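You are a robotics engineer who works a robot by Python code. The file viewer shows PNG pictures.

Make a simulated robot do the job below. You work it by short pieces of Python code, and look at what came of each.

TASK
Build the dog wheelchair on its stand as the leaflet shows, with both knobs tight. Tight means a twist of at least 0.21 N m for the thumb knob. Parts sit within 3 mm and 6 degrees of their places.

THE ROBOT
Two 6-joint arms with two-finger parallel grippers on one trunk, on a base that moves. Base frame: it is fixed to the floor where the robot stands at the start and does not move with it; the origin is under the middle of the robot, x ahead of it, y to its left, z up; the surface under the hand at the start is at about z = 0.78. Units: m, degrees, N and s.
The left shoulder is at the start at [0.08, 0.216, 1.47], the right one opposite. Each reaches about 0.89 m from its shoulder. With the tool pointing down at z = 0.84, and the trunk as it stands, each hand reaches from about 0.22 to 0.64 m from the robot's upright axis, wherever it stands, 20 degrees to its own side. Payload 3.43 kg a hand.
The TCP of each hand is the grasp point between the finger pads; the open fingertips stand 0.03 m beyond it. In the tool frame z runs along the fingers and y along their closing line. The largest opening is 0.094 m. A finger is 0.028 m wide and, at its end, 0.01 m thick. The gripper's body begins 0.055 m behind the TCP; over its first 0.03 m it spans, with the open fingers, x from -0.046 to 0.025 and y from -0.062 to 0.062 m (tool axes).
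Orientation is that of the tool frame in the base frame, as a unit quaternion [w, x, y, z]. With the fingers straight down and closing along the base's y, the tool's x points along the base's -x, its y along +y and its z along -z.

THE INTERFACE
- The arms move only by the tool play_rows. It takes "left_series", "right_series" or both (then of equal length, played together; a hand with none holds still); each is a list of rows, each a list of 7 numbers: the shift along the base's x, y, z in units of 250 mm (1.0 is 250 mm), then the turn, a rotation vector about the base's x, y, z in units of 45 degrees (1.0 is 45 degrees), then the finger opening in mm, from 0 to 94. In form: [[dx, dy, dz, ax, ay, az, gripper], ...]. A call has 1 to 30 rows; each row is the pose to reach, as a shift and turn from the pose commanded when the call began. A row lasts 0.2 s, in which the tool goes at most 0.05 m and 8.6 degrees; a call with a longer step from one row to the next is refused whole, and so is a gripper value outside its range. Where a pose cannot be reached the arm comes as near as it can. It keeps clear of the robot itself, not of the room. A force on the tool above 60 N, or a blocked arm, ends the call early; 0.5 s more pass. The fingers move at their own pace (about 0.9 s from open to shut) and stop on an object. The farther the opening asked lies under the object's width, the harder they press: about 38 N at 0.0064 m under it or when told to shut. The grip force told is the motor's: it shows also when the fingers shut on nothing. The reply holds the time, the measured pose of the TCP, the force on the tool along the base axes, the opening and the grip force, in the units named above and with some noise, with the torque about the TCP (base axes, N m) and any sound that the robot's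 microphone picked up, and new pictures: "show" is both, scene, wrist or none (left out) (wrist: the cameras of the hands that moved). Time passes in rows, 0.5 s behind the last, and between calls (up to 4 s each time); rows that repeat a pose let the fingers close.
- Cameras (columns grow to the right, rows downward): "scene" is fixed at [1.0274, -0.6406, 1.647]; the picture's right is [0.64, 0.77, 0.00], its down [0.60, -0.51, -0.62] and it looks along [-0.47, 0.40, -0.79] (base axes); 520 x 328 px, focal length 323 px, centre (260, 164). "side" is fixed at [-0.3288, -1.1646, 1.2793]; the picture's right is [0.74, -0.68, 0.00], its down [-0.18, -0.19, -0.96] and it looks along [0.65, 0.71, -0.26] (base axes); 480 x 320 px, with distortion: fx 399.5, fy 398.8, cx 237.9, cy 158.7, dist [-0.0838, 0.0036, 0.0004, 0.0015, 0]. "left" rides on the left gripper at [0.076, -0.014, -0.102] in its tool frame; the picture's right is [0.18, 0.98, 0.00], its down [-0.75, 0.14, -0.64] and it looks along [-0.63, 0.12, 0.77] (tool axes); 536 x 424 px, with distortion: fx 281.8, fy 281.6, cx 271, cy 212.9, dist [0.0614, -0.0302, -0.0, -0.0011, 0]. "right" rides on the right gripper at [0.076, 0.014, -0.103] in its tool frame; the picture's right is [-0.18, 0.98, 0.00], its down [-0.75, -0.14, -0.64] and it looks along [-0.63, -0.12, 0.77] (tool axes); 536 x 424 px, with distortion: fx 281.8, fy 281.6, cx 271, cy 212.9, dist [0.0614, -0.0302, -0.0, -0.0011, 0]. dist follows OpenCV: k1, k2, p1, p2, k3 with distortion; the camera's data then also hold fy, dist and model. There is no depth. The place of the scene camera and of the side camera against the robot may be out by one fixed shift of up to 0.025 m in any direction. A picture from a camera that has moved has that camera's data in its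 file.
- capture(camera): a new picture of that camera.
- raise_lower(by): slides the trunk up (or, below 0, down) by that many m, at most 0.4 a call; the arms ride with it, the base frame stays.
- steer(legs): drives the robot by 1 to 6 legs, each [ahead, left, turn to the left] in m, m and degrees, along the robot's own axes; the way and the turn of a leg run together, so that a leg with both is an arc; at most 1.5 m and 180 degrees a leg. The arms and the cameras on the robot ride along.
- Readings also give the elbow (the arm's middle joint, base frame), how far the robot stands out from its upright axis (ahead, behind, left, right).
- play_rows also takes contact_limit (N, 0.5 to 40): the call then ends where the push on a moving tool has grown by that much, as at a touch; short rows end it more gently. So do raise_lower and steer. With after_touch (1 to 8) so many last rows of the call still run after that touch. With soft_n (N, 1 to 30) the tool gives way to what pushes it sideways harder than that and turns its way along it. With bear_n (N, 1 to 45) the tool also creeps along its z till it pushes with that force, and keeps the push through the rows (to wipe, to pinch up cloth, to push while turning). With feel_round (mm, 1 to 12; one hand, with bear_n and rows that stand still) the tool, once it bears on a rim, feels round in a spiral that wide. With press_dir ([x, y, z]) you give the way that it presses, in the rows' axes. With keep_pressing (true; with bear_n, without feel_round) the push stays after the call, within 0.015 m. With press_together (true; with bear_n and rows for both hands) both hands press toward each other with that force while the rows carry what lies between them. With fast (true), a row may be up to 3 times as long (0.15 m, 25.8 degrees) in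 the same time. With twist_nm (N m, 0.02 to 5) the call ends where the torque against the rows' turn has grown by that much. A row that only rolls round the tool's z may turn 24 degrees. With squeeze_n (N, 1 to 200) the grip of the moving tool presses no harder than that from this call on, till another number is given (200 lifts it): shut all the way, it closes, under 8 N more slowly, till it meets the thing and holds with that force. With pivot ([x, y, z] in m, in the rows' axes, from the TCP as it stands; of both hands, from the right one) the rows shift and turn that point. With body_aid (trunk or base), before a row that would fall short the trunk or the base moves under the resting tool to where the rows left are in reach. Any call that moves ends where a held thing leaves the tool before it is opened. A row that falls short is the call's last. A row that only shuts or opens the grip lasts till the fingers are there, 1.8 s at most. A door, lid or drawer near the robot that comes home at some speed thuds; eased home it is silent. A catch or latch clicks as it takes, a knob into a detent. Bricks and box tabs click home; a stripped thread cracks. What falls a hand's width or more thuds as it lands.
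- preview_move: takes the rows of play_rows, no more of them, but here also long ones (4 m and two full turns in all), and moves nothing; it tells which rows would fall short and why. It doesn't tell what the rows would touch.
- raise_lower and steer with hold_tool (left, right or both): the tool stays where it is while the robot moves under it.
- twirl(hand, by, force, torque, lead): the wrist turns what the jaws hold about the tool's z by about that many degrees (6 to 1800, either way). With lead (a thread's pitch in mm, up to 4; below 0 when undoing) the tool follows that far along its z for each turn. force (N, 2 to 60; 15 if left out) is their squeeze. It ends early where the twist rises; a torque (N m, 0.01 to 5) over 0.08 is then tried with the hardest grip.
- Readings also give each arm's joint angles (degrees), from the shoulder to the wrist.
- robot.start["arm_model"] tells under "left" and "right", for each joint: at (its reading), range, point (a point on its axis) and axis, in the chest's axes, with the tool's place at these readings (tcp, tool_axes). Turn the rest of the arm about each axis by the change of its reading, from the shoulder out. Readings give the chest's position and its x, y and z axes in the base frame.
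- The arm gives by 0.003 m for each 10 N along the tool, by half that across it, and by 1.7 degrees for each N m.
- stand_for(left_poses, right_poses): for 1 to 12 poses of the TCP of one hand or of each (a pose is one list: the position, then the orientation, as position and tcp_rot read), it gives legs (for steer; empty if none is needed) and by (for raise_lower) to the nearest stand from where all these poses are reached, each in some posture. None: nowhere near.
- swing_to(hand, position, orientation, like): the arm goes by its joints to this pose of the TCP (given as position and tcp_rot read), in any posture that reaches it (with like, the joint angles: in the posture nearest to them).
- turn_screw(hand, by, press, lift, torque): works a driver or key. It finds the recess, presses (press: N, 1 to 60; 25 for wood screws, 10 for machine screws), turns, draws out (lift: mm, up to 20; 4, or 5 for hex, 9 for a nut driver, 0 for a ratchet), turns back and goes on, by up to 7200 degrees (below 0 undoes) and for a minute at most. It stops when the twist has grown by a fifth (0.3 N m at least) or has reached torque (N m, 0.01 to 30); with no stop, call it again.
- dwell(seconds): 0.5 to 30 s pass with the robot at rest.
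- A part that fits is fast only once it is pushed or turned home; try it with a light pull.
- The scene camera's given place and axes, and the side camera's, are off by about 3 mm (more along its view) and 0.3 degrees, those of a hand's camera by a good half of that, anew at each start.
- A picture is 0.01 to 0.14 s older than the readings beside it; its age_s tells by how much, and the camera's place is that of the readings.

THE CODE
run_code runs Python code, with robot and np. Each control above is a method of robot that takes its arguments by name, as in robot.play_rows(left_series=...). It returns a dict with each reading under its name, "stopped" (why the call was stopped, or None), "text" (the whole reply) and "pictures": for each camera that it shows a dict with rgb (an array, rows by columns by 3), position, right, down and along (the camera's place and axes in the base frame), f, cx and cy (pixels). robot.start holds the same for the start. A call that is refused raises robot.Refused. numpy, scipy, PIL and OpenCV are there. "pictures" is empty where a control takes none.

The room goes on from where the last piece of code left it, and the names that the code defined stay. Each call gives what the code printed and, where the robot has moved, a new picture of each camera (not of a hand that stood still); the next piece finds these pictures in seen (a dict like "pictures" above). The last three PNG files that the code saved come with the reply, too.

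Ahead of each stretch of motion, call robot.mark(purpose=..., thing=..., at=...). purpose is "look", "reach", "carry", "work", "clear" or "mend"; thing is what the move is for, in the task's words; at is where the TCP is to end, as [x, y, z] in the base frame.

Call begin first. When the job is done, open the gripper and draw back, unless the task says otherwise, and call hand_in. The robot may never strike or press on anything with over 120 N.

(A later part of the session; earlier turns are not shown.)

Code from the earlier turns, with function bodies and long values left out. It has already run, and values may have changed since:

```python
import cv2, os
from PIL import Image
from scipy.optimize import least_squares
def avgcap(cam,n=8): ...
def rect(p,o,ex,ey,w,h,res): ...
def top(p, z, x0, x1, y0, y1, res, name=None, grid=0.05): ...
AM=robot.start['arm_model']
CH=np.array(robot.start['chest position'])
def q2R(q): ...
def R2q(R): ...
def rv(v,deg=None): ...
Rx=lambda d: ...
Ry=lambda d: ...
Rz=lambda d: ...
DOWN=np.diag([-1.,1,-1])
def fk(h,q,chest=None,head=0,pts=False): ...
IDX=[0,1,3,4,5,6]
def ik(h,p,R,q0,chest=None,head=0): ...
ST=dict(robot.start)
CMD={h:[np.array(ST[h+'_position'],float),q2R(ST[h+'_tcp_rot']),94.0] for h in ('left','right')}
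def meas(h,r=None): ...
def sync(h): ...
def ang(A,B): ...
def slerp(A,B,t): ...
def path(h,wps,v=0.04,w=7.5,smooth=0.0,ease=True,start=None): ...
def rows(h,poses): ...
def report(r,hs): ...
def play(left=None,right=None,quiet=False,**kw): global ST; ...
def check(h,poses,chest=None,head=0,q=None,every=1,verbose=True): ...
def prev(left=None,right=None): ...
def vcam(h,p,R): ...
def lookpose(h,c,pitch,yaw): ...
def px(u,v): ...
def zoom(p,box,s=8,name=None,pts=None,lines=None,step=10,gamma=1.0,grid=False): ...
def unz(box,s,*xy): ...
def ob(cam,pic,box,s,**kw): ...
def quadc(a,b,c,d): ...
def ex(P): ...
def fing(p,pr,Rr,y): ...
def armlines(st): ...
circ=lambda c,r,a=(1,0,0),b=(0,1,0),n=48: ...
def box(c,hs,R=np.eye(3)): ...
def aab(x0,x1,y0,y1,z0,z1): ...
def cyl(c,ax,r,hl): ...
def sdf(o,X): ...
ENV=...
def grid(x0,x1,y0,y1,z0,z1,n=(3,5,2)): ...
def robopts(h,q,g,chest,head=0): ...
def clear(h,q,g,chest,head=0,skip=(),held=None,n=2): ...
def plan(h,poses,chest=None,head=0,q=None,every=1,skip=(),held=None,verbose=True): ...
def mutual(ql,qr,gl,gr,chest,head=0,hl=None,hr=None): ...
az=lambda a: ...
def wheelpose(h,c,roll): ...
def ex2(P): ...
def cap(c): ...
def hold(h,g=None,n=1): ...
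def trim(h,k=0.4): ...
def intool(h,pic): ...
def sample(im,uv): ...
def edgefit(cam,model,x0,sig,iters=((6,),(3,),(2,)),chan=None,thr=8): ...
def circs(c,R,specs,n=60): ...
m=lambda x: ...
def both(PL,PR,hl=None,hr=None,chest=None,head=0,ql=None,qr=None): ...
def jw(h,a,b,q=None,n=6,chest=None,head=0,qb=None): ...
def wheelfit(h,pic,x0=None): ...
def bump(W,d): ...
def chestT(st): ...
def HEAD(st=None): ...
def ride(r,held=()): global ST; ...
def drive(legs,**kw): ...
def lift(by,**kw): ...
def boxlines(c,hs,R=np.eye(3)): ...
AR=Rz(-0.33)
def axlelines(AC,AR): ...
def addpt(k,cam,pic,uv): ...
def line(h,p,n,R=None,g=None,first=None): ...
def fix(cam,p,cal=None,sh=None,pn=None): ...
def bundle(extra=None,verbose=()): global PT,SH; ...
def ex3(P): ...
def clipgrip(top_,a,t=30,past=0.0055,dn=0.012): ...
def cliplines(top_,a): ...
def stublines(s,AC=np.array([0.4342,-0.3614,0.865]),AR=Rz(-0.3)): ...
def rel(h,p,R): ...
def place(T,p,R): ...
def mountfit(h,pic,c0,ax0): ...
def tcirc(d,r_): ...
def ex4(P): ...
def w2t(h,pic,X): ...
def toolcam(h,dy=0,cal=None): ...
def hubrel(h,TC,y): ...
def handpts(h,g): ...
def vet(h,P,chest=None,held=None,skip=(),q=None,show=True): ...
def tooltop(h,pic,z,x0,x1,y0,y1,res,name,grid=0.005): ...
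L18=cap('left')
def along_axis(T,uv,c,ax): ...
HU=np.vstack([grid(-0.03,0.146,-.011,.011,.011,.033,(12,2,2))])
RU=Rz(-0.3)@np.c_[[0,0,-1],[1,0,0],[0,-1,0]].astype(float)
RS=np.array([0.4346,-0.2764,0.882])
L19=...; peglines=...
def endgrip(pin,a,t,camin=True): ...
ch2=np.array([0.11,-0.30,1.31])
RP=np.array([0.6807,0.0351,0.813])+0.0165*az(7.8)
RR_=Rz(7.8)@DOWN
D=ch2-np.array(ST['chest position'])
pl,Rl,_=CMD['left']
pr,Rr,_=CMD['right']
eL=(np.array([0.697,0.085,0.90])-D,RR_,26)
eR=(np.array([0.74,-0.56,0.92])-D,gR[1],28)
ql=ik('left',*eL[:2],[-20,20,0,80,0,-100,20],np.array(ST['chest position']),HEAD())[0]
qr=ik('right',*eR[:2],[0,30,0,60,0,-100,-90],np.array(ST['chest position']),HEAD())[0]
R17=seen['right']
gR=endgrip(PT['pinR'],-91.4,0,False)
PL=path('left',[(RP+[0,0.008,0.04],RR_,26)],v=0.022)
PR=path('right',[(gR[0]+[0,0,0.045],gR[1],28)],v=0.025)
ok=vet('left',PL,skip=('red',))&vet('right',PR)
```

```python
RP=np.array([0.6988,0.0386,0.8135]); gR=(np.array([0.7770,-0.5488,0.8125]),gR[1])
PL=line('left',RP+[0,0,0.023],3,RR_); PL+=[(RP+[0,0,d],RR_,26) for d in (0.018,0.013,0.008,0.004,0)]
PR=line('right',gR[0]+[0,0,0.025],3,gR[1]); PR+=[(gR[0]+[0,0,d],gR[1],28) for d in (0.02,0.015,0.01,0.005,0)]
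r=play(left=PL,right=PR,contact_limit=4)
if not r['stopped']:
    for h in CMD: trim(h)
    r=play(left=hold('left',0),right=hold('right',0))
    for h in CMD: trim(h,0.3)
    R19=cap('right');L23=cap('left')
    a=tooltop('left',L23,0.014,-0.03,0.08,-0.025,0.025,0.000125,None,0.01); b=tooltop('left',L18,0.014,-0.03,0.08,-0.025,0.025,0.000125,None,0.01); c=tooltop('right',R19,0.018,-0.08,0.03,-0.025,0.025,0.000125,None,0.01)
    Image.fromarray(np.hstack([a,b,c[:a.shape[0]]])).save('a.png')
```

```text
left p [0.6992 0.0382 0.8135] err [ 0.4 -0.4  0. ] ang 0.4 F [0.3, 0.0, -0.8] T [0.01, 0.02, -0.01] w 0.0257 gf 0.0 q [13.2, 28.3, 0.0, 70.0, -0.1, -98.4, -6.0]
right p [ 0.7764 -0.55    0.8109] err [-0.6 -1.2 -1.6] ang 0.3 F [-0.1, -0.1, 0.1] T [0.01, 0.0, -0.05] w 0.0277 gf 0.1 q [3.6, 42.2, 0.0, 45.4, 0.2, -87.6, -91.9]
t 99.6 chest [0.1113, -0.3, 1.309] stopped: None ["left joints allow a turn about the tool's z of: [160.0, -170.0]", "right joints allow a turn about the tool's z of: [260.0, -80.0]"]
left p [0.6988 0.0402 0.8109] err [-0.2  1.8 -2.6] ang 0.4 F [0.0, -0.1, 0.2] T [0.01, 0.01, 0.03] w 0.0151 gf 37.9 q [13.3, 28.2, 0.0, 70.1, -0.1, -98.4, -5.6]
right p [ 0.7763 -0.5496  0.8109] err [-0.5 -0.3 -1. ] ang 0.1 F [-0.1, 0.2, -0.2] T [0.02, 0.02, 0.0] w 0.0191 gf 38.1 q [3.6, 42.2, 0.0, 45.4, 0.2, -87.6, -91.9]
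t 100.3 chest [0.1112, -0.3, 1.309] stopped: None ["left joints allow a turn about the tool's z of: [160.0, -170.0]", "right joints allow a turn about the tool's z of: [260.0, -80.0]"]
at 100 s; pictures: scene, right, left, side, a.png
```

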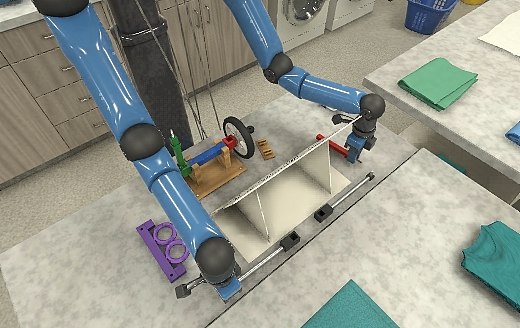

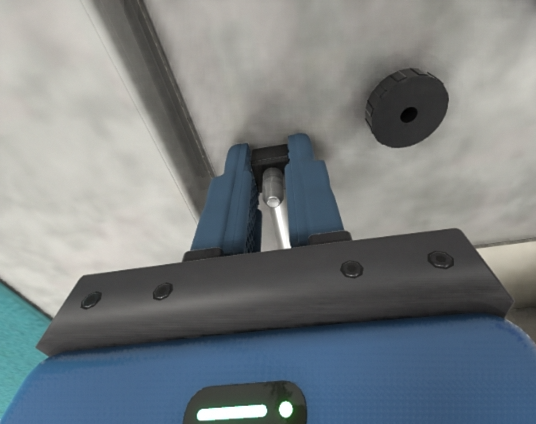

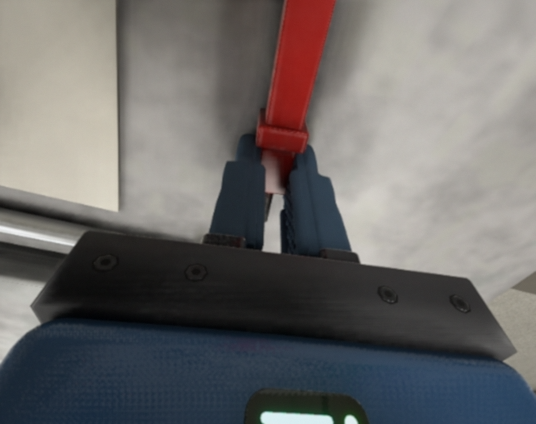

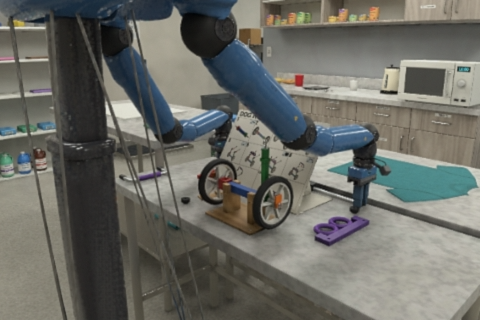

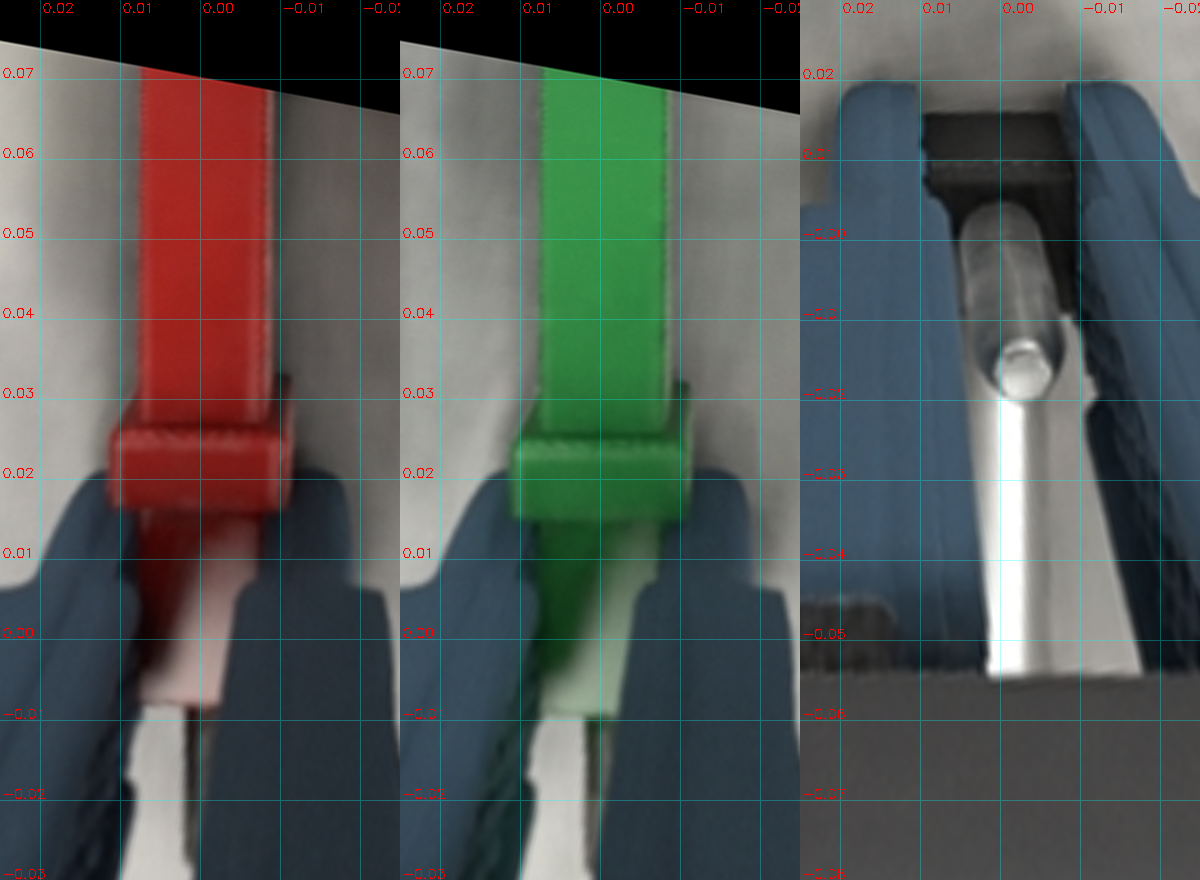

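```python
def pegedges(pic,ch):
    im=rect(intool('left',pic),[0.066,0.02,0.014],[0,-1,0],[-1,0,0],0.04,0.032,0.00005).astype(float)
    s=im[...,2] ; o=[]
    for a,b in ((0,200),(220,420),(440,640)):
        pr=s[a:b].mean(0); d=np.gradient(cv2.GaussianBlur(pr.reshape(1,-1),(0,0),4).ravel()); i=np.argmin(d[:400]); j=400+np.argmax(d[400:]); o.append((round(20-(i+.5)*.05,2),round(20-(j+.5)*.05,2)))
    return o
print(pegedges(L18,1),pegedges(L19,1),pegedges(L23,0))
ENV.pop('red')
UB=np.array([0.1476,0,0.0215]); hov=RS+[0.0004,-0.0011,0.008]-RU@UB
pl,Rl,_=CMD['left']
PL=path('left',[(pl+[0,0.012,0.04],None),([0.66,0.075,0.92],slerp(Rl,RU,0.12)),([0.55,0.04,1.02],slerp(Rl,RU,0.5)),([0.45,-0.13,1.115],slerp(Rl,RU,0.9)),(hov+[0,0.0,0.075],RU),(hov,RU)],v=0.04,smooth=1.0)
print(vet('left',PL,held=HU))
```

```text
[(np.float64(7.62), np.float64(-8.33)), (np.float64(7.62), np.float64(-8.28)), (np.float64(7.72), np.float64(-8.18))] [(np.float64(7.62), np.float64(-8.03)), (np.float64(7.62), np.float64(-8.03)), (np.float64(7.62), np.float64(-7.93))] [(np.float64(7.48), np.float64(-8.28)), (np.float64(7.57), np.float64(-8.18)), (np.float64(7.67), np.float64(-8.08))]
left rows 23 ikerr 30.6 j6 -115 dq 9 q [  7. -15. 128.  93. -97. -67.] 22:table/he 30:leafle/bo 45:leafle/bo 55:leafle/bo 72:leafle/bo 71:leafle/he 65:leafle/he 67:leafle/he 80:leafle/he 91:leafle/he 104:leafle/he 120:table/he 124:table/up 124:table/up 125:table/up 111:wheelL/he 87:wheelL/he 52:wheelL/he 27:wheelL/he 23:wheelL/he 10:wheelL/he 13:wheelL/he 10:axle/he
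False
at 100 s; pictures: none, as the robot has not moved
```

```python
import inspect
h='left'
hov=RS+[0.0004,-0.0011,0.008]-RU@UB
p0,R0,_=CMD[h]
q0=np.array(ST['left_joint angles'])
ch=np.array(ST['chest position'])
for zz in (0,0.06):
    best=[]
    for s in range(30):
        rg=np.array(AM[h]['range']); qi=rg[:,0]+np.random.rand(7)*(rg[:,1]-rg[:,0])
        q,e=ik(h,hov+[0,0,zz],RU,qi,ch,HEAD())
        if e<1 and not any(np.abs(q-b).max()<2 for b in best): best.append(q)
    for b in best: print(zz,np.round(b[IDX]))
print(q0[IDX],hov)
```

```text
0 [  7. -15. 128.  93. -97. -67.]
0 [  7. -15. 128. -87.  97. 113.]
0.06 [  7. -11. 136. -85.  97. 125.]
0.06 [  7. -11. 136.  95. -97. -55.]
[ 13.3  28.2  70.1  -0.1 -98.4  -5.6] [ 0.4351 -0.256   1.0376]
at 100 s; pictures: none, as the robot has not moved
```

```python
qb,_=ik(h,hov+[0,0,0.05],RU,[7,-11,0,136,95,-97,-55],ch,HEAD())
a=(p0+[-0.005,0.005,0.04],R0,0)
W=jw(h,a,(hov+[0,0.0,0.05],RU,0),n=10,qb=qb,head=HEAD())
for w in W:
    print(np.round(w[0],3),'foot',np.round(w[0]+w[1]@UB,3),'z',np.round(w[1][:,2],2))
for d in ([0,0,0],[0,0.03,0.03],[0,0.04,0.0]):
    PL=path(h,[a]+bump(W,d)+[(hov,RU,0)])
    vet(h,PL,held=HU,skip=('table',))
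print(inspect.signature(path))
```

```text
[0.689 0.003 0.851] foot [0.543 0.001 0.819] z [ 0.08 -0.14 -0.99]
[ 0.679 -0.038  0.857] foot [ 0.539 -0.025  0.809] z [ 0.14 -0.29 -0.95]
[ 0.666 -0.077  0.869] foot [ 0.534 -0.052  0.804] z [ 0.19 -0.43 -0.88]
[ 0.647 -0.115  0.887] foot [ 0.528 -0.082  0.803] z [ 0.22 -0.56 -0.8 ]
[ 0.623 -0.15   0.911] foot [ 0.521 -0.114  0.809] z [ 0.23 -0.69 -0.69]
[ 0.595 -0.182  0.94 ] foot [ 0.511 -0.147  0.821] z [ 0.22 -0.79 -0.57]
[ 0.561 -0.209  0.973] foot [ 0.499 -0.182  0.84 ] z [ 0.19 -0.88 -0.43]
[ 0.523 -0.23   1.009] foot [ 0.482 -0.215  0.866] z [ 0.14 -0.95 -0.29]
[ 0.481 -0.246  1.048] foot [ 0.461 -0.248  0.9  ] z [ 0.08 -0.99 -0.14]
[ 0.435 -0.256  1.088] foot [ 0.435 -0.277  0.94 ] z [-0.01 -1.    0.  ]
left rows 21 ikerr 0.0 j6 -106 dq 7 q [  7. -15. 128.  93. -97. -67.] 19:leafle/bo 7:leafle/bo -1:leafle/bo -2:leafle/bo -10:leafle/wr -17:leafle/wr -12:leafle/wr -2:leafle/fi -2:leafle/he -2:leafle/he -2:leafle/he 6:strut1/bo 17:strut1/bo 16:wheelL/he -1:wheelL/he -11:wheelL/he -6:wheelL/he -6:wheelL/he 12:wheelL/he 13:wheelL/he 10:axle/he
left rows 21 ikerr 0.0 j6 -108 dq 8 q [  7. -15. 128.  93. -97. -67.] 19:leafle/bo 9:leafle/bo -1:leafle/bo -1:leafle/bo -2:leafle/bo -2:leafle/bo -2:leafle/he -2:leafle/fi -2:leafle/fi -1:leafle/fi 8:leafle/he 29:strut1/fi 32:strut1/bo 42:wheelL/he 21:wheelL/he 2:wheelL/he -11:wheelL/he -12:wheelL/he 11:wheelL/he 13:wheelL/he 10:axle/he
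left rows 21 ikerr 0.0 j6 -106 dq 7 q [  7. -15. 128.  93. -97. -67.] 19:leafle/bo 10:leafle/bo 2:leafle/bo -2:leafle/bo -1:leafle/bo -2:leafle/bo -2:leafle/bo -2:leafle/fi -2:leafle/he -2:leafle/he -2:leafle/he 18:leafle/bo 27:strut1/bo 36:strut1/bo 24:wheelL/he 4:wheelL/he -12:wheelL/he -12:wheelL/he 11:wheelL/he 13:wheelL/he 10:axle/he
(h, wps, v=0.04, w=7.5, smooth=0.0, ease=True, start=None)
at 100 s; pictures: none, as the robot has not moved
```

```python
import time
def rvf(a,th):
    K=np.array([[0,-a[2],a[1]],[a[2],0,-a[0]],[-a[1],a[0],0]]); return np.eye(3)+np.sin(th)*K+(1-np.cos(th))*K@K
_M={h_:[(np.array(AM[h_]['point'][i]),np.array(AM[h_]['axis'][i],float)/max(np.linalg.norm(AM[h_]['axis'][i]),1e-9),AM[h_]['at'][i],np.linalg.norm(AM[h_]['axis'][i])>.5) for i in range(7)] for h_ in AM if h_ in('left','right')}
fk_old=fk
def fk(h,q,chest=None,head=0,pts=False):
    m=AM[h]; R=np.eye(3); t=np.zeros(3); P=[]
    for i,(p,a,at,ok) in enumerate(_M[h]):
        P.append(R@p+t)
        if not ok: continue
        Ri=rvf(a,np.radians(q[i]-at)); t=t+R@(p-Ri@p); R=R@Ri
    c=CH if chest is None else np.array(chest); H=rvf((0,0,1),np.radians(head))
    pos=c+H@(R@np.array(m['tcp'])+t); Rt=H@R@np.array(m['tool_axes']).T
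    if pts: return pos,Rt,c+np.array(P)@H.T
    return pos,Rt
print(np.abs(fk('left',q0,ch,3)[0]-fk_old('left',q0,ch,3)[0]).max())
def optpath(h,qa,qb,g=20,held=None,margin=0.03,skip=(),n=14,nb=2,chest=None,head=None,x0=None,wl=1.0,extra=None,chest_b=None):
    chest=np.array(ST['chest position'] if chest is None else chest,float); head=HEAD() if head is None else head
    chest_b=chest if chest_b is None else np.array(chest_b)
    rg=np.array(AM[h]['range'])[IDX]; T=np.linspace(0,1,n+1); B=np.array([np.sin(np.pi*(k+1)*T) for k in range(nb)]).T
    E=[e for k,e in ENV.items() if k not in skip]+(extra or [])
    F,Bd=handpts(h,g); HP=np.vstack([F,Bd]+([held] if held is not None else []))
    def Q(x):
        q=np.array(qa)[None]+T[:,None]*(np.array(qb)-np.array(qa))[None]; q[:,IDX]+=B@x.reshape(nb,6); return q
    def dist(qs):
        Xs=[];ps=[]
        for q,t in zip(qs,T):
            p,R,P=fk(h,q,chest+(chest_b-chest)*t,head,True); ps.append(p)
            Xs.append(np.vstack([p+HP@R.T,np.linspace(P[1],P[3],5),np.linspace(P[3],P[5],8),np.linspace(P[5],P[5]+0.09*R[:,2],4)]))
        X=np.array(Xs); r=np.r_[np.zeros(len(HP)),[.055]*5,[.043]*8,[.04]*4]
        return np.array([(sdf(e,X.reshape(-1,3)).reshape(len(qs),-1)-r).min(1) for e in E]),np.array(ps)
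    D0,_=dist(Q(np.zeros(6*nb)))
    M=np.minimum(margin,np.minimum(D0[:,:1]+T*0.15,D0[:,-1:]+(1-T)*0.15))
    def f(x):
        qs=Q(x); D,ps=dist(qs); q=qs[:,IDX]
        return np.r_[np.maximum(M-D,0).ravel()*1000,np.maximum(np.abs(q-rg.mean(1))-(rg[:,1]-rg[:,0])/2+4,0)[1:-1].ravel()*3,wl*0.15*x,wl*np.diff(ps,axis=0).ravel()*100,wl*np.diff(ps,2,axis=0).ravel()*200]
    s=least_squares(f,np.zeros(6*nb) if x0 is None else np.array(x0,float).ravel(),max_nfev=40,diff_step=None,x_scale=10,xtol=1e-3,ftol=1e-3)
    qs=Q(s.x); D,_=dist(qs); print('opt cost %.0f'%s.cost,'min clear',np.round(D.min(0)*1000).astype(int),np.round(s.x))
    return [(*fk(h,q,chest+(chest_b-chest)*t,head),None) for q,t in zip(qs[1:],T[1:])]
t0=time.time()
a=(p0+[-0.01,0.003,0.03],R0,0)
qa,_=ik(h,a[0],a[1],q0,ch,HEAD())
b=(hov+[0,0.0,0.045],RU,0)
qb,_=ik(h,b[0],b[1],qb,ch,HEAD())
W=optpath(h,qa,qb,g=15,held=HU,margin=0.03,x0=[[10,-20,35,0,0,0],[0]*6])
print(time.time()-t0)
for w in W: print(np.round(w[0],3),'foot',np.round(w[0]+w[1]@UB,3),'z',np.round(w[1][:,2],2))
```

```text
1.1102230246251565e-16
opt cost 157 min clear [ 13  23  30  47  30  40  69  82  95 102  75  59  44  22  13] [ 21.  -4.  29.  14.  -2. -10.  -2.  -1.   2. -11.  -7. -20.]
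9.554641485214233
[0.673 0.047 0.872] foot [0.529 0.06  0.835] z [ 0.1  -0.06 -0.99]
[0.653 0.047 0.902] foot [0.521 0.09  0.847] z [ 0.21 -0.12 -0.97]
[0.634 0.04  0.933] foot [0.521 0.104 0.859] z [ 0.32 -0.18 -0.93]
[0.616 0.026 0.964] foot [0.526 0.099 0.871] z [ 0.43 -0.27 -0.86]
[0.601 0.003 0.997] foot [0.533 0.075 0.886] z [ 0.53 -0.37 -0.76]
[ 0.586 -0.025  1.031] foot [0.537 0.034 0.903] z [ 0.6  -0.5  -0.63]
[ 0.57  -0.057  1.064] foot [ 0.535 -0.019  0.924] z [ 0.62 -0.63 -0.48]
[ 0.552 -0.088  1.094] foot [ 0.525 -0.075  0.948] z [ 0.59 -0.74 -0.32]
[ 0.533 -0.116  1.118] foot [ 0.508 -0.127  0.971] z [ 0.52 -0.83 -0.17]
[ 0.515 -0.143  1.131] foot [ 0.488 -0.17   0.987] z [ 0.43 -0.9  -0.06]
[ 0.498 -0.169  1.133] foot [ 0.471 -0.203  0.99 ] z [ 0.33 -0.94  0.01]
[ 0.481 -0.197  1.123] foot [ 0.458 -0.23   0.98 ] z [ 0.23 -0.97  0.04]
[ 0.46  -0.227  1.105] foot [ 0.447 -0.254  0.959] z [ 0.12 -0.99  0.03]
[ 0.435 -0.256  1.083] foot [ 0.435 -0.278  0.935] z [-0.01 -1.   -0.  ]
at 100 s; pictures: none, as the robot has not moved
```

```python
PL=path(h,[a]+[(w[0],w[1],0) for w in W]+[(hov+[0,0,0.015],RU,0),(hov,RU,0)],smooth=0.6)
ok=vet(h,PL,held=HU,skip=('table',))
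both(PL,hold('right'),hl=HU)
if ok:
    robot.mark(purpose='carry',thing='red upright',at=list(hov))
    r=play(left=PL)
    trim('left')
    print(meas('left'))
    foot=meas('left')[0]+meas('left')[1]@UB
    print('foot',foot)
```

```text
left rows 24 ikerr 0.0 j6 -111 dq 8 q [  7. -15. 128.  93. -97. -67.] 16:leafle/bo 17:leafle/bo 23:leafle/bo 22:leafle/bo 25:leafle/bo 35:leafle/bo 50:leafle/he 35:leafle/he 29:leafle/he 37:leafle/he 53:leafle/he 74:leafle/he 83:leafle/he 88:leafle/he 95:strut1/he 105:strut1/he 90:wheelL/he 70:wheelL/he 55:wheelL/he 39:wheelL/he 20:wheelL/he 8:wheelL/he 13:wheelL/he 10:axle/he
mutual (185, 'held', 'upper', 22) end (187, 'held', 'upper', 23)
left p [ 0.4365 -0.2561  1.0378] err [ 1.4 -0.1  0.2] ang 0.2 F [0.5, 0.5, -0.6] T [0.03, 0.0, -0.01] w 0.015 gf 38.2 q [7.3, -15.0, 0.0, 127.6, 93.0, -97.4, -67.2]
t 105.6 chest [0.1113, -0.3, 1.309] stopped: None ["left joints allow a turn about the tool's z of: [100.0, -240.0]"]
(array([ 0.4365, -0.2561,  1.0378]), array([[ 0.002,  1.   , -0.008],
       [ 0.002, -0.008, -1.   ],
       [-1.   ,  0.002, -0.002]]))
foot [ 0.4366 -0.2773  0.8902]
at 106 s; pictures: scene, left, side
```

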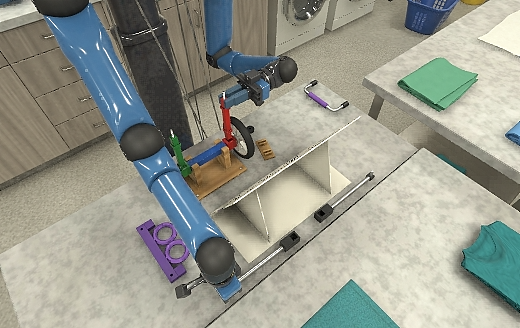

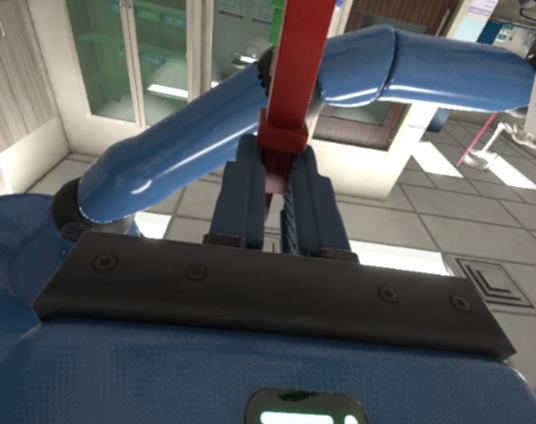

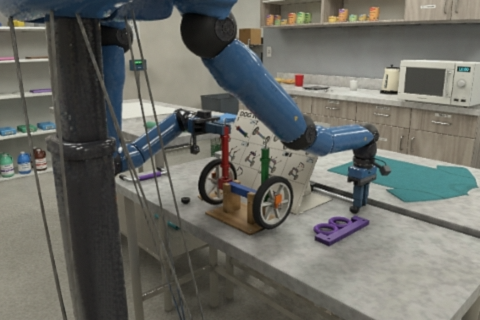

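```python
sc=fix('scene',seen['scene']); sd=fix('side',seen['side'])
AC=np.array([0.4342,-0.3614,0.865])
footc=CMD['left'][0]+CMD['left'][1]@UB
Rf=Rz(-0.3)
Ls=peglines(footc,Rf)+axlelines(AC,AR)
zoom(sc,(200,90,260,165),s=12,name='a.png',lines=Ls)
zoom(sc,(200,90,260,165),s=12,name='b.png')
im1=zoom(sd,(205,115,265,205),s=9,lines=Ls,gamma=0.7);im2=zoom(sd,(205,115,265,205),s=9,gamma=0.7)
Image.fromarray(np.hstack([im1,im2])).save('c.png')
print(CMD['left'],footc)
```

```text
[array([ 0.4357, -0.256 ,  1.0377]), array([[ 0.0008,  1.    , -0.0063],
       [ 0.0008, -0.0063, -1.    ],
       [-1.    ,  0.0008, -0.0008]]), np.float64(0.0)] [ 0.4356 -0.2774  0.8901]
at 106 s; pictures: a.png, b.png, c.png
```

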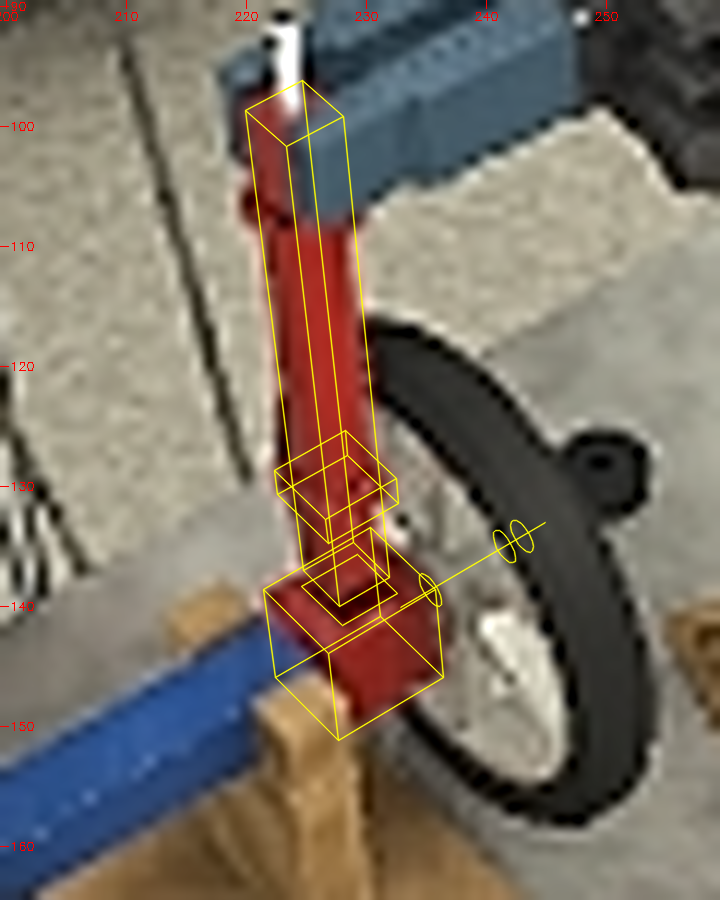

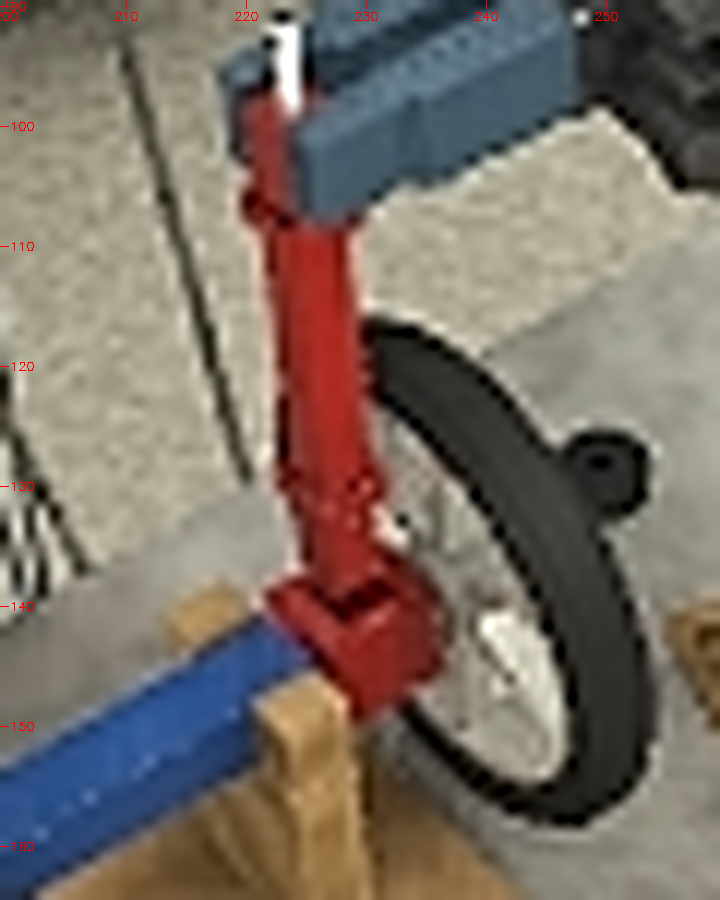

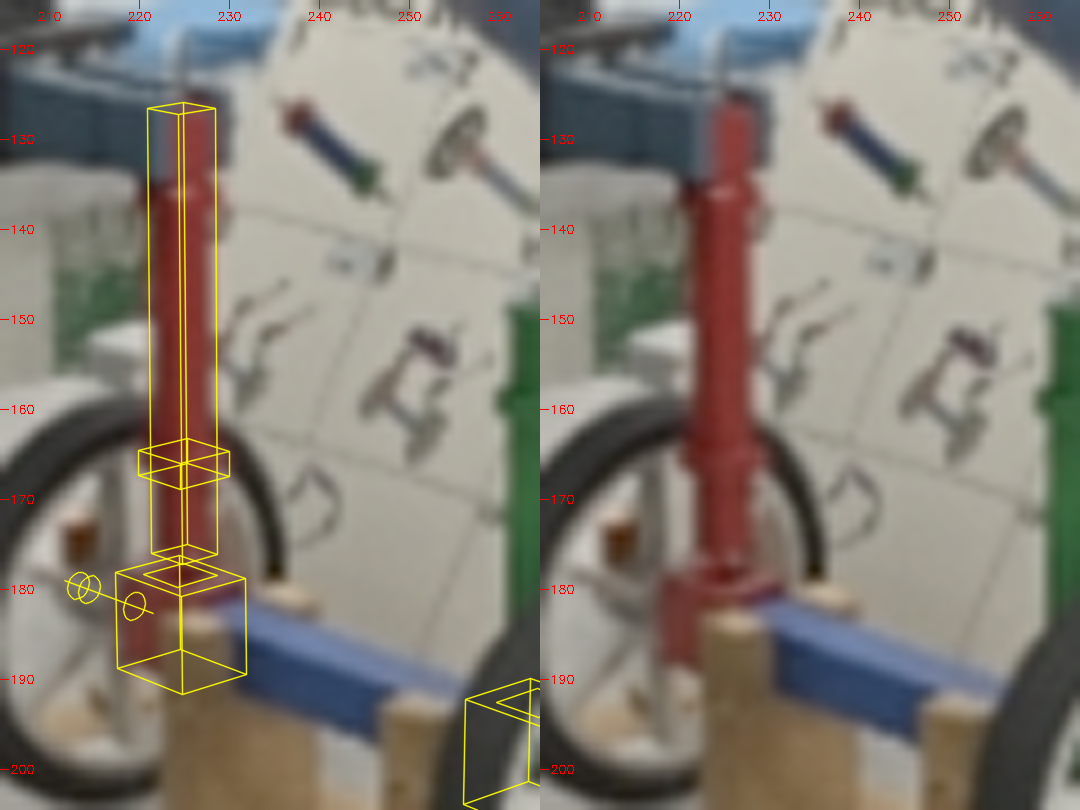

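```python
tgt=hov+[0.0001,0.0002,-0.038]
robot.mark(purpose='work',thing='red upright',at=list(tgt))
r=play(left=line('left',tgt,10,R=RU,first=[-0.0004,0.0002,0]),contact_limit=6)
print(r['text'][:600])
m=meas('left'); print('foot',m[0]+m[1]@UB)
```

```text
left p [ 0.4344 -0.2572  1.0293] err [-0.8 -1.4 29.7] ang 0.3 F [-0.5, -0.3, -0.5] T [0.0, -0.02, 0.0] w 0.015 gf 37.6 q [7.3, -15.7, 0.0, 126.4, 92.8, -97.4, -69.5]
t 107.0 chest [0.1112, -0.3001, 1.309] stopped: stopped in row 5 (left hand): the force on the tool changed by as much as was asked; the commanded pose now lies on the row's line, as far along as the tool got ["left joints allow a turn about the tool's z of: [100.0, -240.0]", "stopped in row 5 (left hand): the force on the tool changed by as much as was asked; the commanded pose now lies on the row's line, as far along as the tool got"]
clock: 107.0
left_position: [0.4344, -0.2572, 1.0293]
left_tcp_rot: [0.5, 0.503, 0.497, -0.5]
left_ft_force: [-0.5, -0.3, -0.5]
left_wrist_torque: [0.0, -0.02, 0.0]
left_grip_width: 0.015
left_grasp_force: 37.6
left_joint angles: [7.3, -15.7, 0.0, 126.4, 92.8, -97.4, -69.5]
left_elbow: [0.1272, -0.0938, 0.9513]
right_position: [0.7763, -0.5498, 0.811]
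right_tcp_rot: [0.001, -0.697, 0.717, 0.001]
right_ft_force: [0.2, -0.2, -0.1]
right_wrist_torque: [0.01, 0.01, 0.0]
right_grip_width: 0.0191
right_grasp_force: 37.9
right_joint angles: [3.6, 42.2, 0.0, 45.4, 0.1, -87.6, -91.9]
right_elbow: [0.46
foot [ 0.4352 -0.2787  0.8817]
at 107 s; pictures: scene, left, side
```

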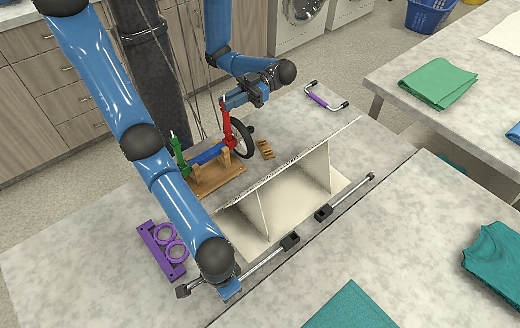

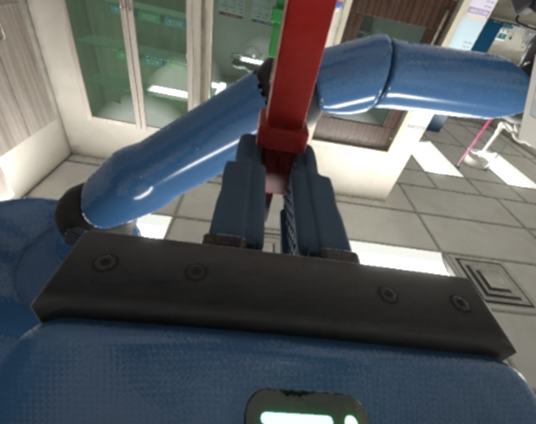

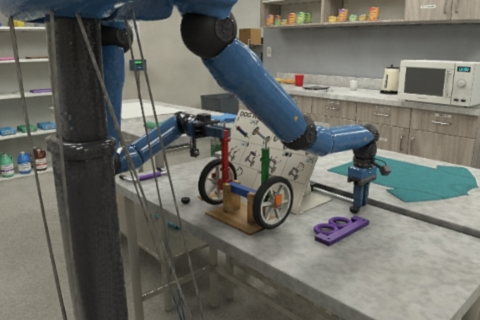

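```python
sc=fix('scene',seen['scene']); sd=fix('side',seen['side'])
im1=zoom(sc,(215,125,241,153),s=24,gamma=0.7,step=5)
im2=zoom(sd,(212,165,238,193),s=24,gamma=0.7,step=5)
Image.fromarray(np.hstack([im1,im2])).save('a.png')
for k in('left','right'): print(k,fk(k,ST[k+'_joint angles'],ST['chest position'],HEAD())[0],meas(k)[0])
print(CMD['left'],hov)
```

```text
left [ 0.4343 -0.2568  1.0279] [ 0.4344 -0.2572  1.0293]
right [ 0.7772 -0.5497  0.8105] [ 0.7763 -0.5498  0.811 ]
[array([ 0.4344, -0.2572,  1.0293]), array([[ 0.006,  1.   , -0.006],
       [-0.   , -0.006, -1.   ],
       [-1.   ,  0.006, -0.   ]]), np.float64(0.0)] [ 0.4351 -0.256   1.0376]
at 107 s; pictures: a.png
```

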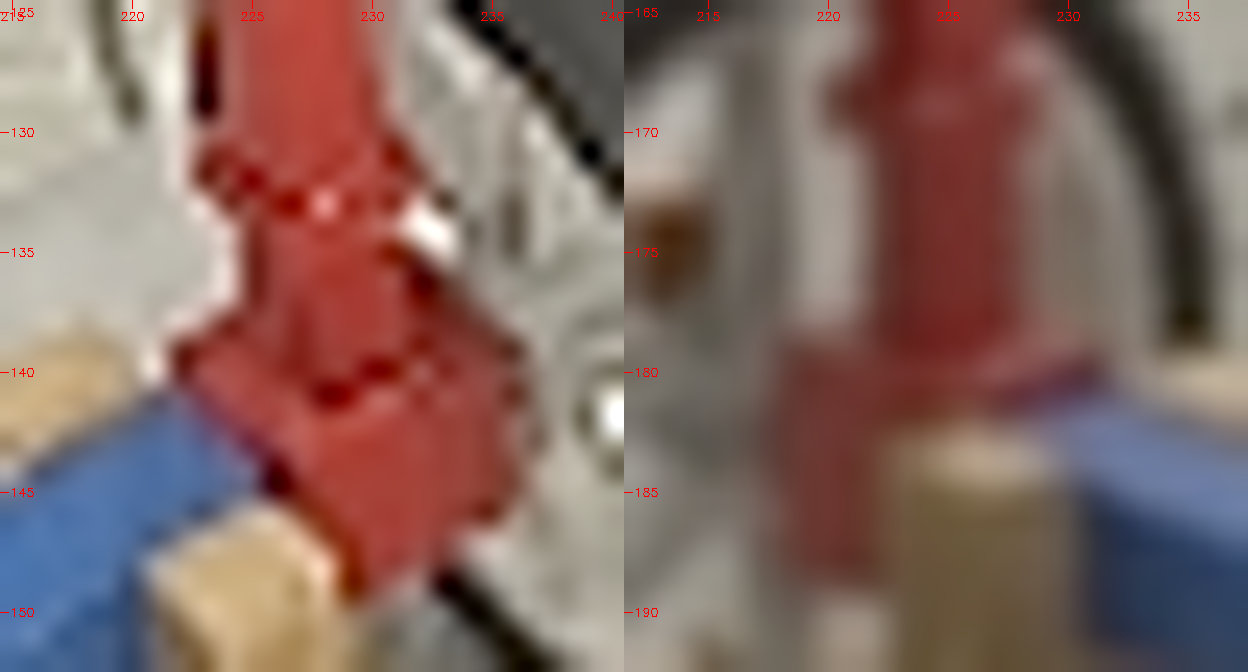

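```python
p=CMD['left'][0].copy(); R=CMD['left'][1]
s=np.array([0.0011,0.0012,0])
P=[(p+s+[0,0,0.0012],R,0)]+[(p+s+[0,0,-d],R,0) for d in np.linspace(0.001,0.031,8)]
robot.mark(purpose='work',thing='red upright',at=list(P[-1][0]))
r=play(left=P,contact_limit=6)
m=meas('left'); print('foot',m[0]+m[1]@UB); print([l for l in r['text'].split('\n') if 'heard' in l])
```

```text
left p [ 0.4355 -0.2537  1.0027] err [0.  2.3 4.4] ang 0.4 F [0.5, -1.2, -3.0] T [0.07, -0.17, 0.01] w 0.015 gf 38.1 q [7.6, -16.4, 0.0, 122.1, 92.2, -97.8, -74.2]
t 109.5 chest [0.1115, -0.3002, 1.3089] stopped: stopped in row 9 (left hand): the force on the tool changed by as much as was asked; the commanded pose now lies on the row's line, as far along as the tool got ["left joints allow a turn about the tool's z of: [90.0, -240.0]", 'heard: snap', "stopped in row 9 (left hand): the force on the tool changed by as much as was asked; the commanded pose now lies on the row's line, as far along as the tool got"]
foot [ 0.4354 -0.2752  0.8551]
['heard: snap']
at 109 s; pictures: scene, left, side
```

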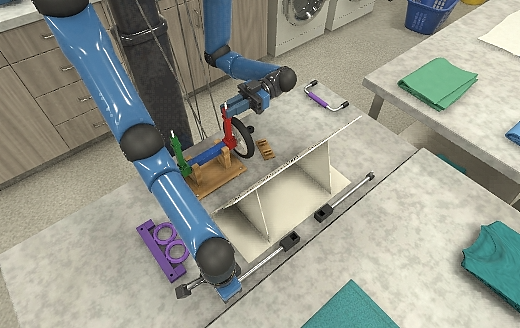

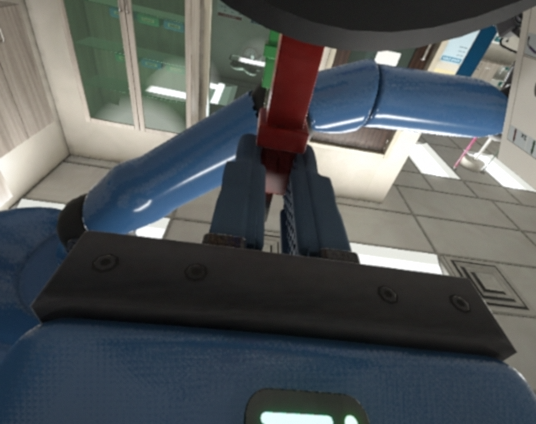

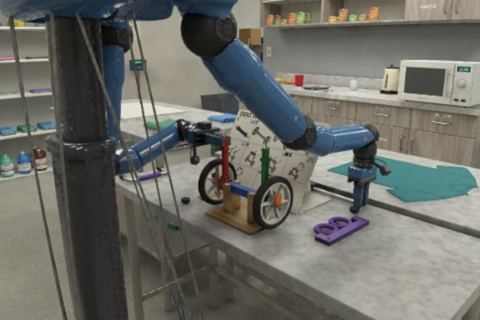

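```python
PR_=np.array([0.4350,-0.2762]); PG_=np.array([0.4340,-0.4465])
ENV['upR']=aab(0.424,0.446,-0.2872,-0.2652,0.88,1.009); ENV['studR']=cyl([0.435,-0.2762,1.02],[0,0,1],0.003,0.014)
def pit(a,t): return Rz(a)@Ry(-t)@DOWN
print(pit(0,30)[:,2])
def ikall(h,p,R,chest,n=12,head=0):
    best=[]; rg=np.array(AM[h]['range'])
    for s in range(n):
        qi=rg[:,0]+np.random.rand(7)*(rg[:,1]-rg[:,0]); q,e=ik(h,p,R,qi,chest,head)
        if e<1 and q[5]<0 and not any(np.abs(q-b).max()<2 for b in best): best.append(q)
    return best
for cz in (1.31,1.42,1.50):
  for h,P in (('left',PG_),('right',PR_)):
    for t in (15,25,35,50):
        o=[]
        for z in (1.005,1.07):
            q,e=ik(h,np.r_[P,z],pit(0,t),[0,0,0,100,0,-100,0],[0.111,-0.3,cz],0); o.append((np.round(q[IDX]).astype(int).tolist(),round(e)))
        print(cz,h,t,o)
```

```text
[ 0.5    0.    -0.866]
1.31 left 15 [([-63, 14, 122, -18, -115, 51], 44), ([-65, 17, 128, -22, -115, 48], 72)]
1.31 left 25 [([-67, 15, 121, -28, -115, 49], 25), ([-69, 17, 127, -33, -115, 44], 51)]
1.31 left 35 [([-71, 15, 120, -38, -115, 48], 6), ([-72, 18, 126, -42, -115, 42], 29)]
1.31 left 50 [([-77, 11, 119, -51, -106, 51], 0), ([-77, 18, 124, -54, -113, 41], 0)]
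1.31 right 15 [([-52, -2, 141, -16, -115, 41], 48), ([-54, 1, 147, -20, -115, 38], 78)]
1.31 right 25 [([-57, -1, 141, -25, -115, 40], 28), ([-59, 2, 147, -31, -115, 36], 57)]
1.31 right 35 [([-62, -1, 141, -35, -115, 40], 7), ([-64, 2, 147, -40, -115, 34], 34)]
1.31 right 50 [([-70, -6, 139, -48, -104, 45], 0), ([-70, 3, 145, -52, -114, 33], 0)]
1.42 left 15 [([-62, 13, 107, -14, -113, 56], 0), ([-63, 14, 116, -16, -115, 53], 24)]
1.42 left 25 [([-67, 10, 109, -24, -107, 57], 0), ([-67, 14, 116, -26, -115, 52], 6)]
1.42 left 35 [([-71, 7, 109, -34, -101, 60], 0), ([-71, 12, 116, -35, -111, 53], 0)]
1.42 left 50 [([-77, 4, 106, -48, -93, 66], 0), ([-77, 7, 115, -49, -101, 57], 0)]
1.42 right 15 [([-51, -2, 126, -13, -114, 45], 0), ([-52, -2, 136, -14, -115, 43], 28)]
1.42 right 25 [([-57, -6, 128, -22, -106, 48], 0), ([-57, -2, 136, -23, -115, 43], 8)]
1.42 right 35 [([-62, -10, 128, -31, -98, 52], 0), ([-62, -5, 136, -33, -110, 45], 0)]
1.42 right 50 [([-70, -15, 125, -46, -89, 62], 0), ([-70, -11, 134, -47, -98, 52], 0)]
1.5 left 15 [([-62, 9, 97, -13, -99, 59], 0), ([-62, 12, 106, -14, -110, 57], 0)]
1.5 left 25 [([-67, 7, 98, -23, -94, 63], 0), ([-67, 9, 107, -24, -105, 58], 0)]
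1.5 left 35 [([-71, 4, 98, -33, -89, 67], 0), ([-71, 6, 107, -33, -99, 61], 0)]
1.5 left 50 [([-77, 2, 94, -49, -84, 77], 0), ([-77, 3, 104, -48, -92, 68], 0)]
1.5 right 15 [([-51, -7, 116, -12, -99, 49], 0), ([-51, -3, 124, -12, -111, 46], 0)]
1.5 right 25 [([-57, -10, 117, -21, -92, 53], 0), ([-57, -7, 126, -21, -103, 49], 0)]
1.5 right 35 [([-62, -13, 116, -31, -85, 60], 0), ([-62, -11, 126, -31, -96, 54], 0)]
1.5 right 50 [([-70, -16, 112, -47, -79, 72], 0), ([-70, -15, 123, -46, -87, 64], 0)]
at 109 s; pictures: none, as the robot has not moved
```

```python
pR,RR,_=CMD['right']
PR=path('right',[(pR+[0.002,0,0.085],RR,0)],v=0.018)
PL=[(CMD['left'][0],CMD['left'][1],46)]*len(PR)
vet('right',PR,skip=('table','railR'))
before=cap('right')
robot.mark(purpose='carry',thing='right rail',at=list(PR[-1][0]))
r=play(left=PL,right=PR)
Image.fromarray(np.hstack([before['rgb'],cap('right')['rgb']])).save('a.png')
```

```text
right rows 6 ikerr 0.0 j6 -103 dq 4 q [   4.   42.   61.    0. -103.  -92.] 29:far/fi 33:far/fi 34:studG/up 35:studG/up 36:studG/up 36:studG/up
left p [ 0.4359 -0.2538  1.0018] err [ 0.4 -0.1 -0.9] ang 0.0 F [0.6, -1.1, 0.5] T [-0.03, -0.01, -0.02] w 0.0458 gf 0.0 q [7.7, -16.4, 0.0, 122.2, 92.2, -97.9, -74.1]
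right p [ 0.7793 -0.5488  0.8967] err [0.7 0.6 0.1] ang 0.2 F [-0.5, -0.2, -0.3] T [-0.12, 0.02, 0.02] w 0.0191 gf 37.8 q [3.6, 42.1, 0.0, 60.9, 0.0, -103.1, -91.8]
t 111.0 chest [0.1112, -0.3, 1.309] stopped: None ["left joints allow a turn about the tool's z of: [90.0, -240.0]", "right joints allow a turn about the tool's z of: [260.0, -80.0]"]
at 111 s; pictures: scene, right, left, side, a.png
```

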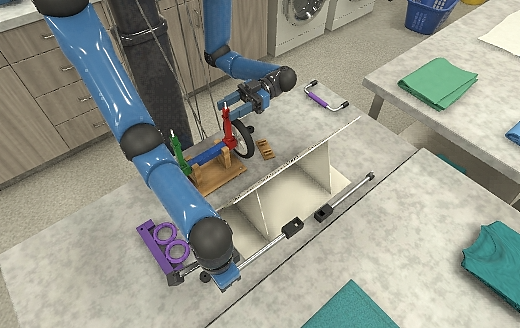

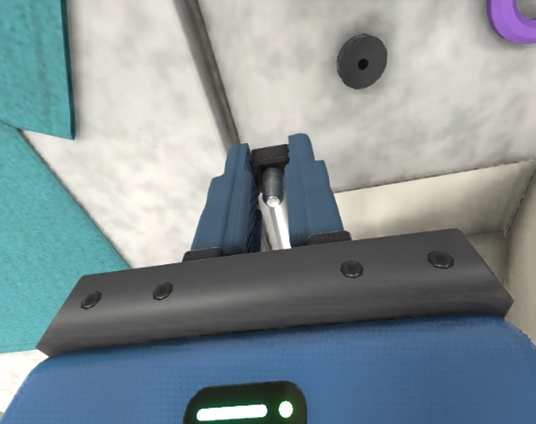

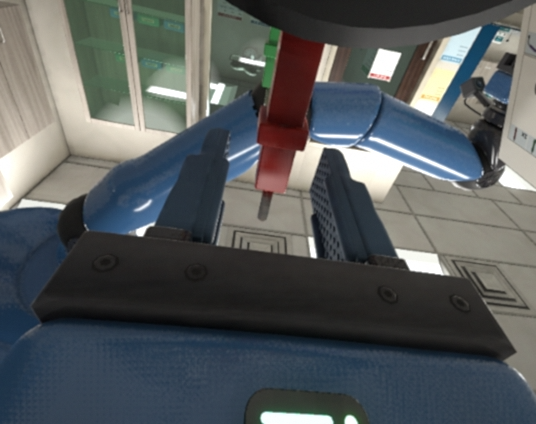

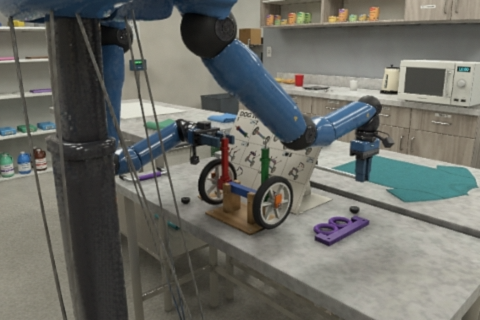

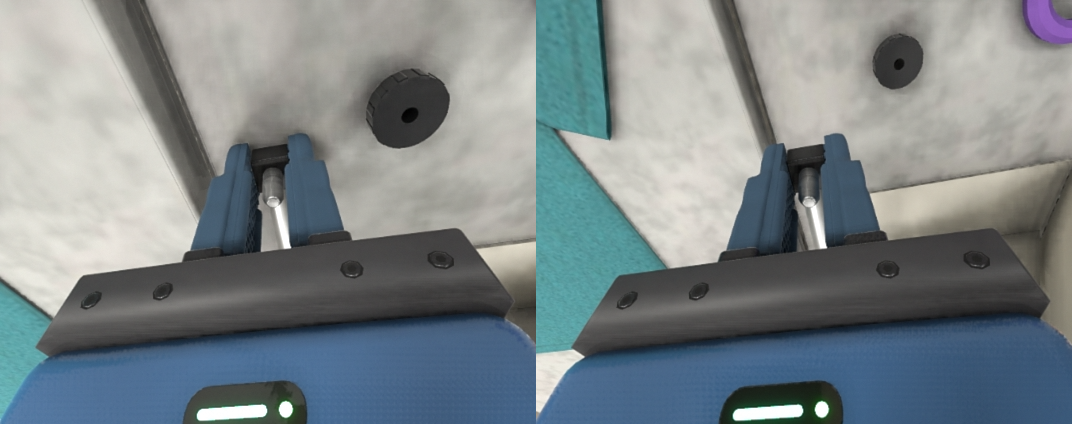

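```python
def raillines(Hb,R):
    """Hb: hole centre on the block's bottom; R: x to the pin, z up"""
    L=boxlines(Hb+R@[0.01275,0,0.012],np.array([0.02725,0.0145,0.012]),R)+boxlines(Hb+R@[0,0,0.024],np.array([0.0088,0.0088,0]),R)[:1]
    L+=boxlines(Hb+R@[0.23,0,0.009],np.array([0.01,0.01,0.0075]),R)+[np.array([Hb+R@[0.04,0,0.009],Hb+R@[0.23,0,0.009],Hb+R@[0.23,0,0.034]])]
    return L
def railpts():
    P=[[x,y,z] for x in(-0.0145,0.013,0.04) for y in(-0.0145,0.0145) for z in(0,0.024)]+[[x,y,z] for x in np.linspace(0.05,0.21,9) for y,z in((0,0.002),(0.007,0.009),(-0.007,0.009),(0,0.016))]+[[x,y,z] for x in(0.22,0.24) for y in(-.01,.01) for z in(0,0.017)]+[[0.23,0,0.034]]
    return np.array(P)
RP=railpts()
Rr=CMD['right'][1]@Ry(180)   # rail axes: x = tool x (toward pin)...
Rr=np.c_[CMD['right'][1][:,0],-CMD['right'][1][:,1],-CMD['right'][1][:,2]]
Hb=CMD['right'][0]-0.23*Rr[:,0]-0.0315*Rr[:,2]
TR=rel('right',Hb,Rr); print(TR,Hb)
HRr=TR[0]+RP@TR[1].T
del ENV['railR']
for dz in np.linspace(0,0.19,5):
    c=np.array(ST['chest position'])+[0,0,dz]
    print(clear('right',ST['right_joint angles'],19,c,HEAD(),held=HRr),clear('left',ST['left_joint angles'],46,c,HEAD()))
robot.mark(purpose='carry',thing='right rail',at=list(CMD['right'][0]+[0,0,0.19]))
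r=lift(0.19)
```

```text
(array([-0.23  , -0.    ,  0.0315]), array([[ 1., -0.,  0.],
       [ 0., -1.,  0.],
       [-0.,  0., -1.]])) [ 0.7846 -0.3194  0.8654]
[(37, 'studG', 'upper'), (39, 'upG', 'upper')] [(11, 'upR', 'finger'), (20, 'studR', 'finger')]
[(48, 'leaflet', 'body'), (59, 'strut2', 'held')] [(20, 'studR', 'finger'), (29, 'upR', 'finger')]
[(48, 'leaflet', 'body'), (71, 'strut2', 'held')] [(53, 'studR', 'finger'), (75, 'upR', 'finger')]
[(53, 'leaflet', 'held'), (84, 'strut2', 'held')] [(98, 'studR', 'finger'), (111, 'upR', 'body')]
[(53, 'leaflet', 'held'), (103, 'strut2', 'held')] [(127, 'studR', 'body'), (134, 'upR', 'body')]
left p [ 0.4365 -0.2549  1.1924] err [ 1.5 -1.3 -0.9] ang 0.2 F [0.0, 0.3, 0.0] T [0.01, 0.01, 0.03] w 0.0458 gf 0.0 q [7.6, -16.4, 0.0, 122.1, 92.2, -97.8, -74.1]
right p [ 0.7802 -0.5486  1.0862] err [ 2.1  0.7 -0.9] ang 0.2 F [-0.3, 0.2, -1.2] T [-0.1, 0.01, -0.02] w 0.0191 gf 38.6 q [3.5, 42.1, 0.0, 60.9, 0.0, -103.0, -91.8]
t 113.9 chest [0.1108, -0.2999, 1.4997] stopped: None []
head 0.20626391519006215 [0.112, -0.3006, 0.1]
at 114 s; pictures: scene, right, left, side
```

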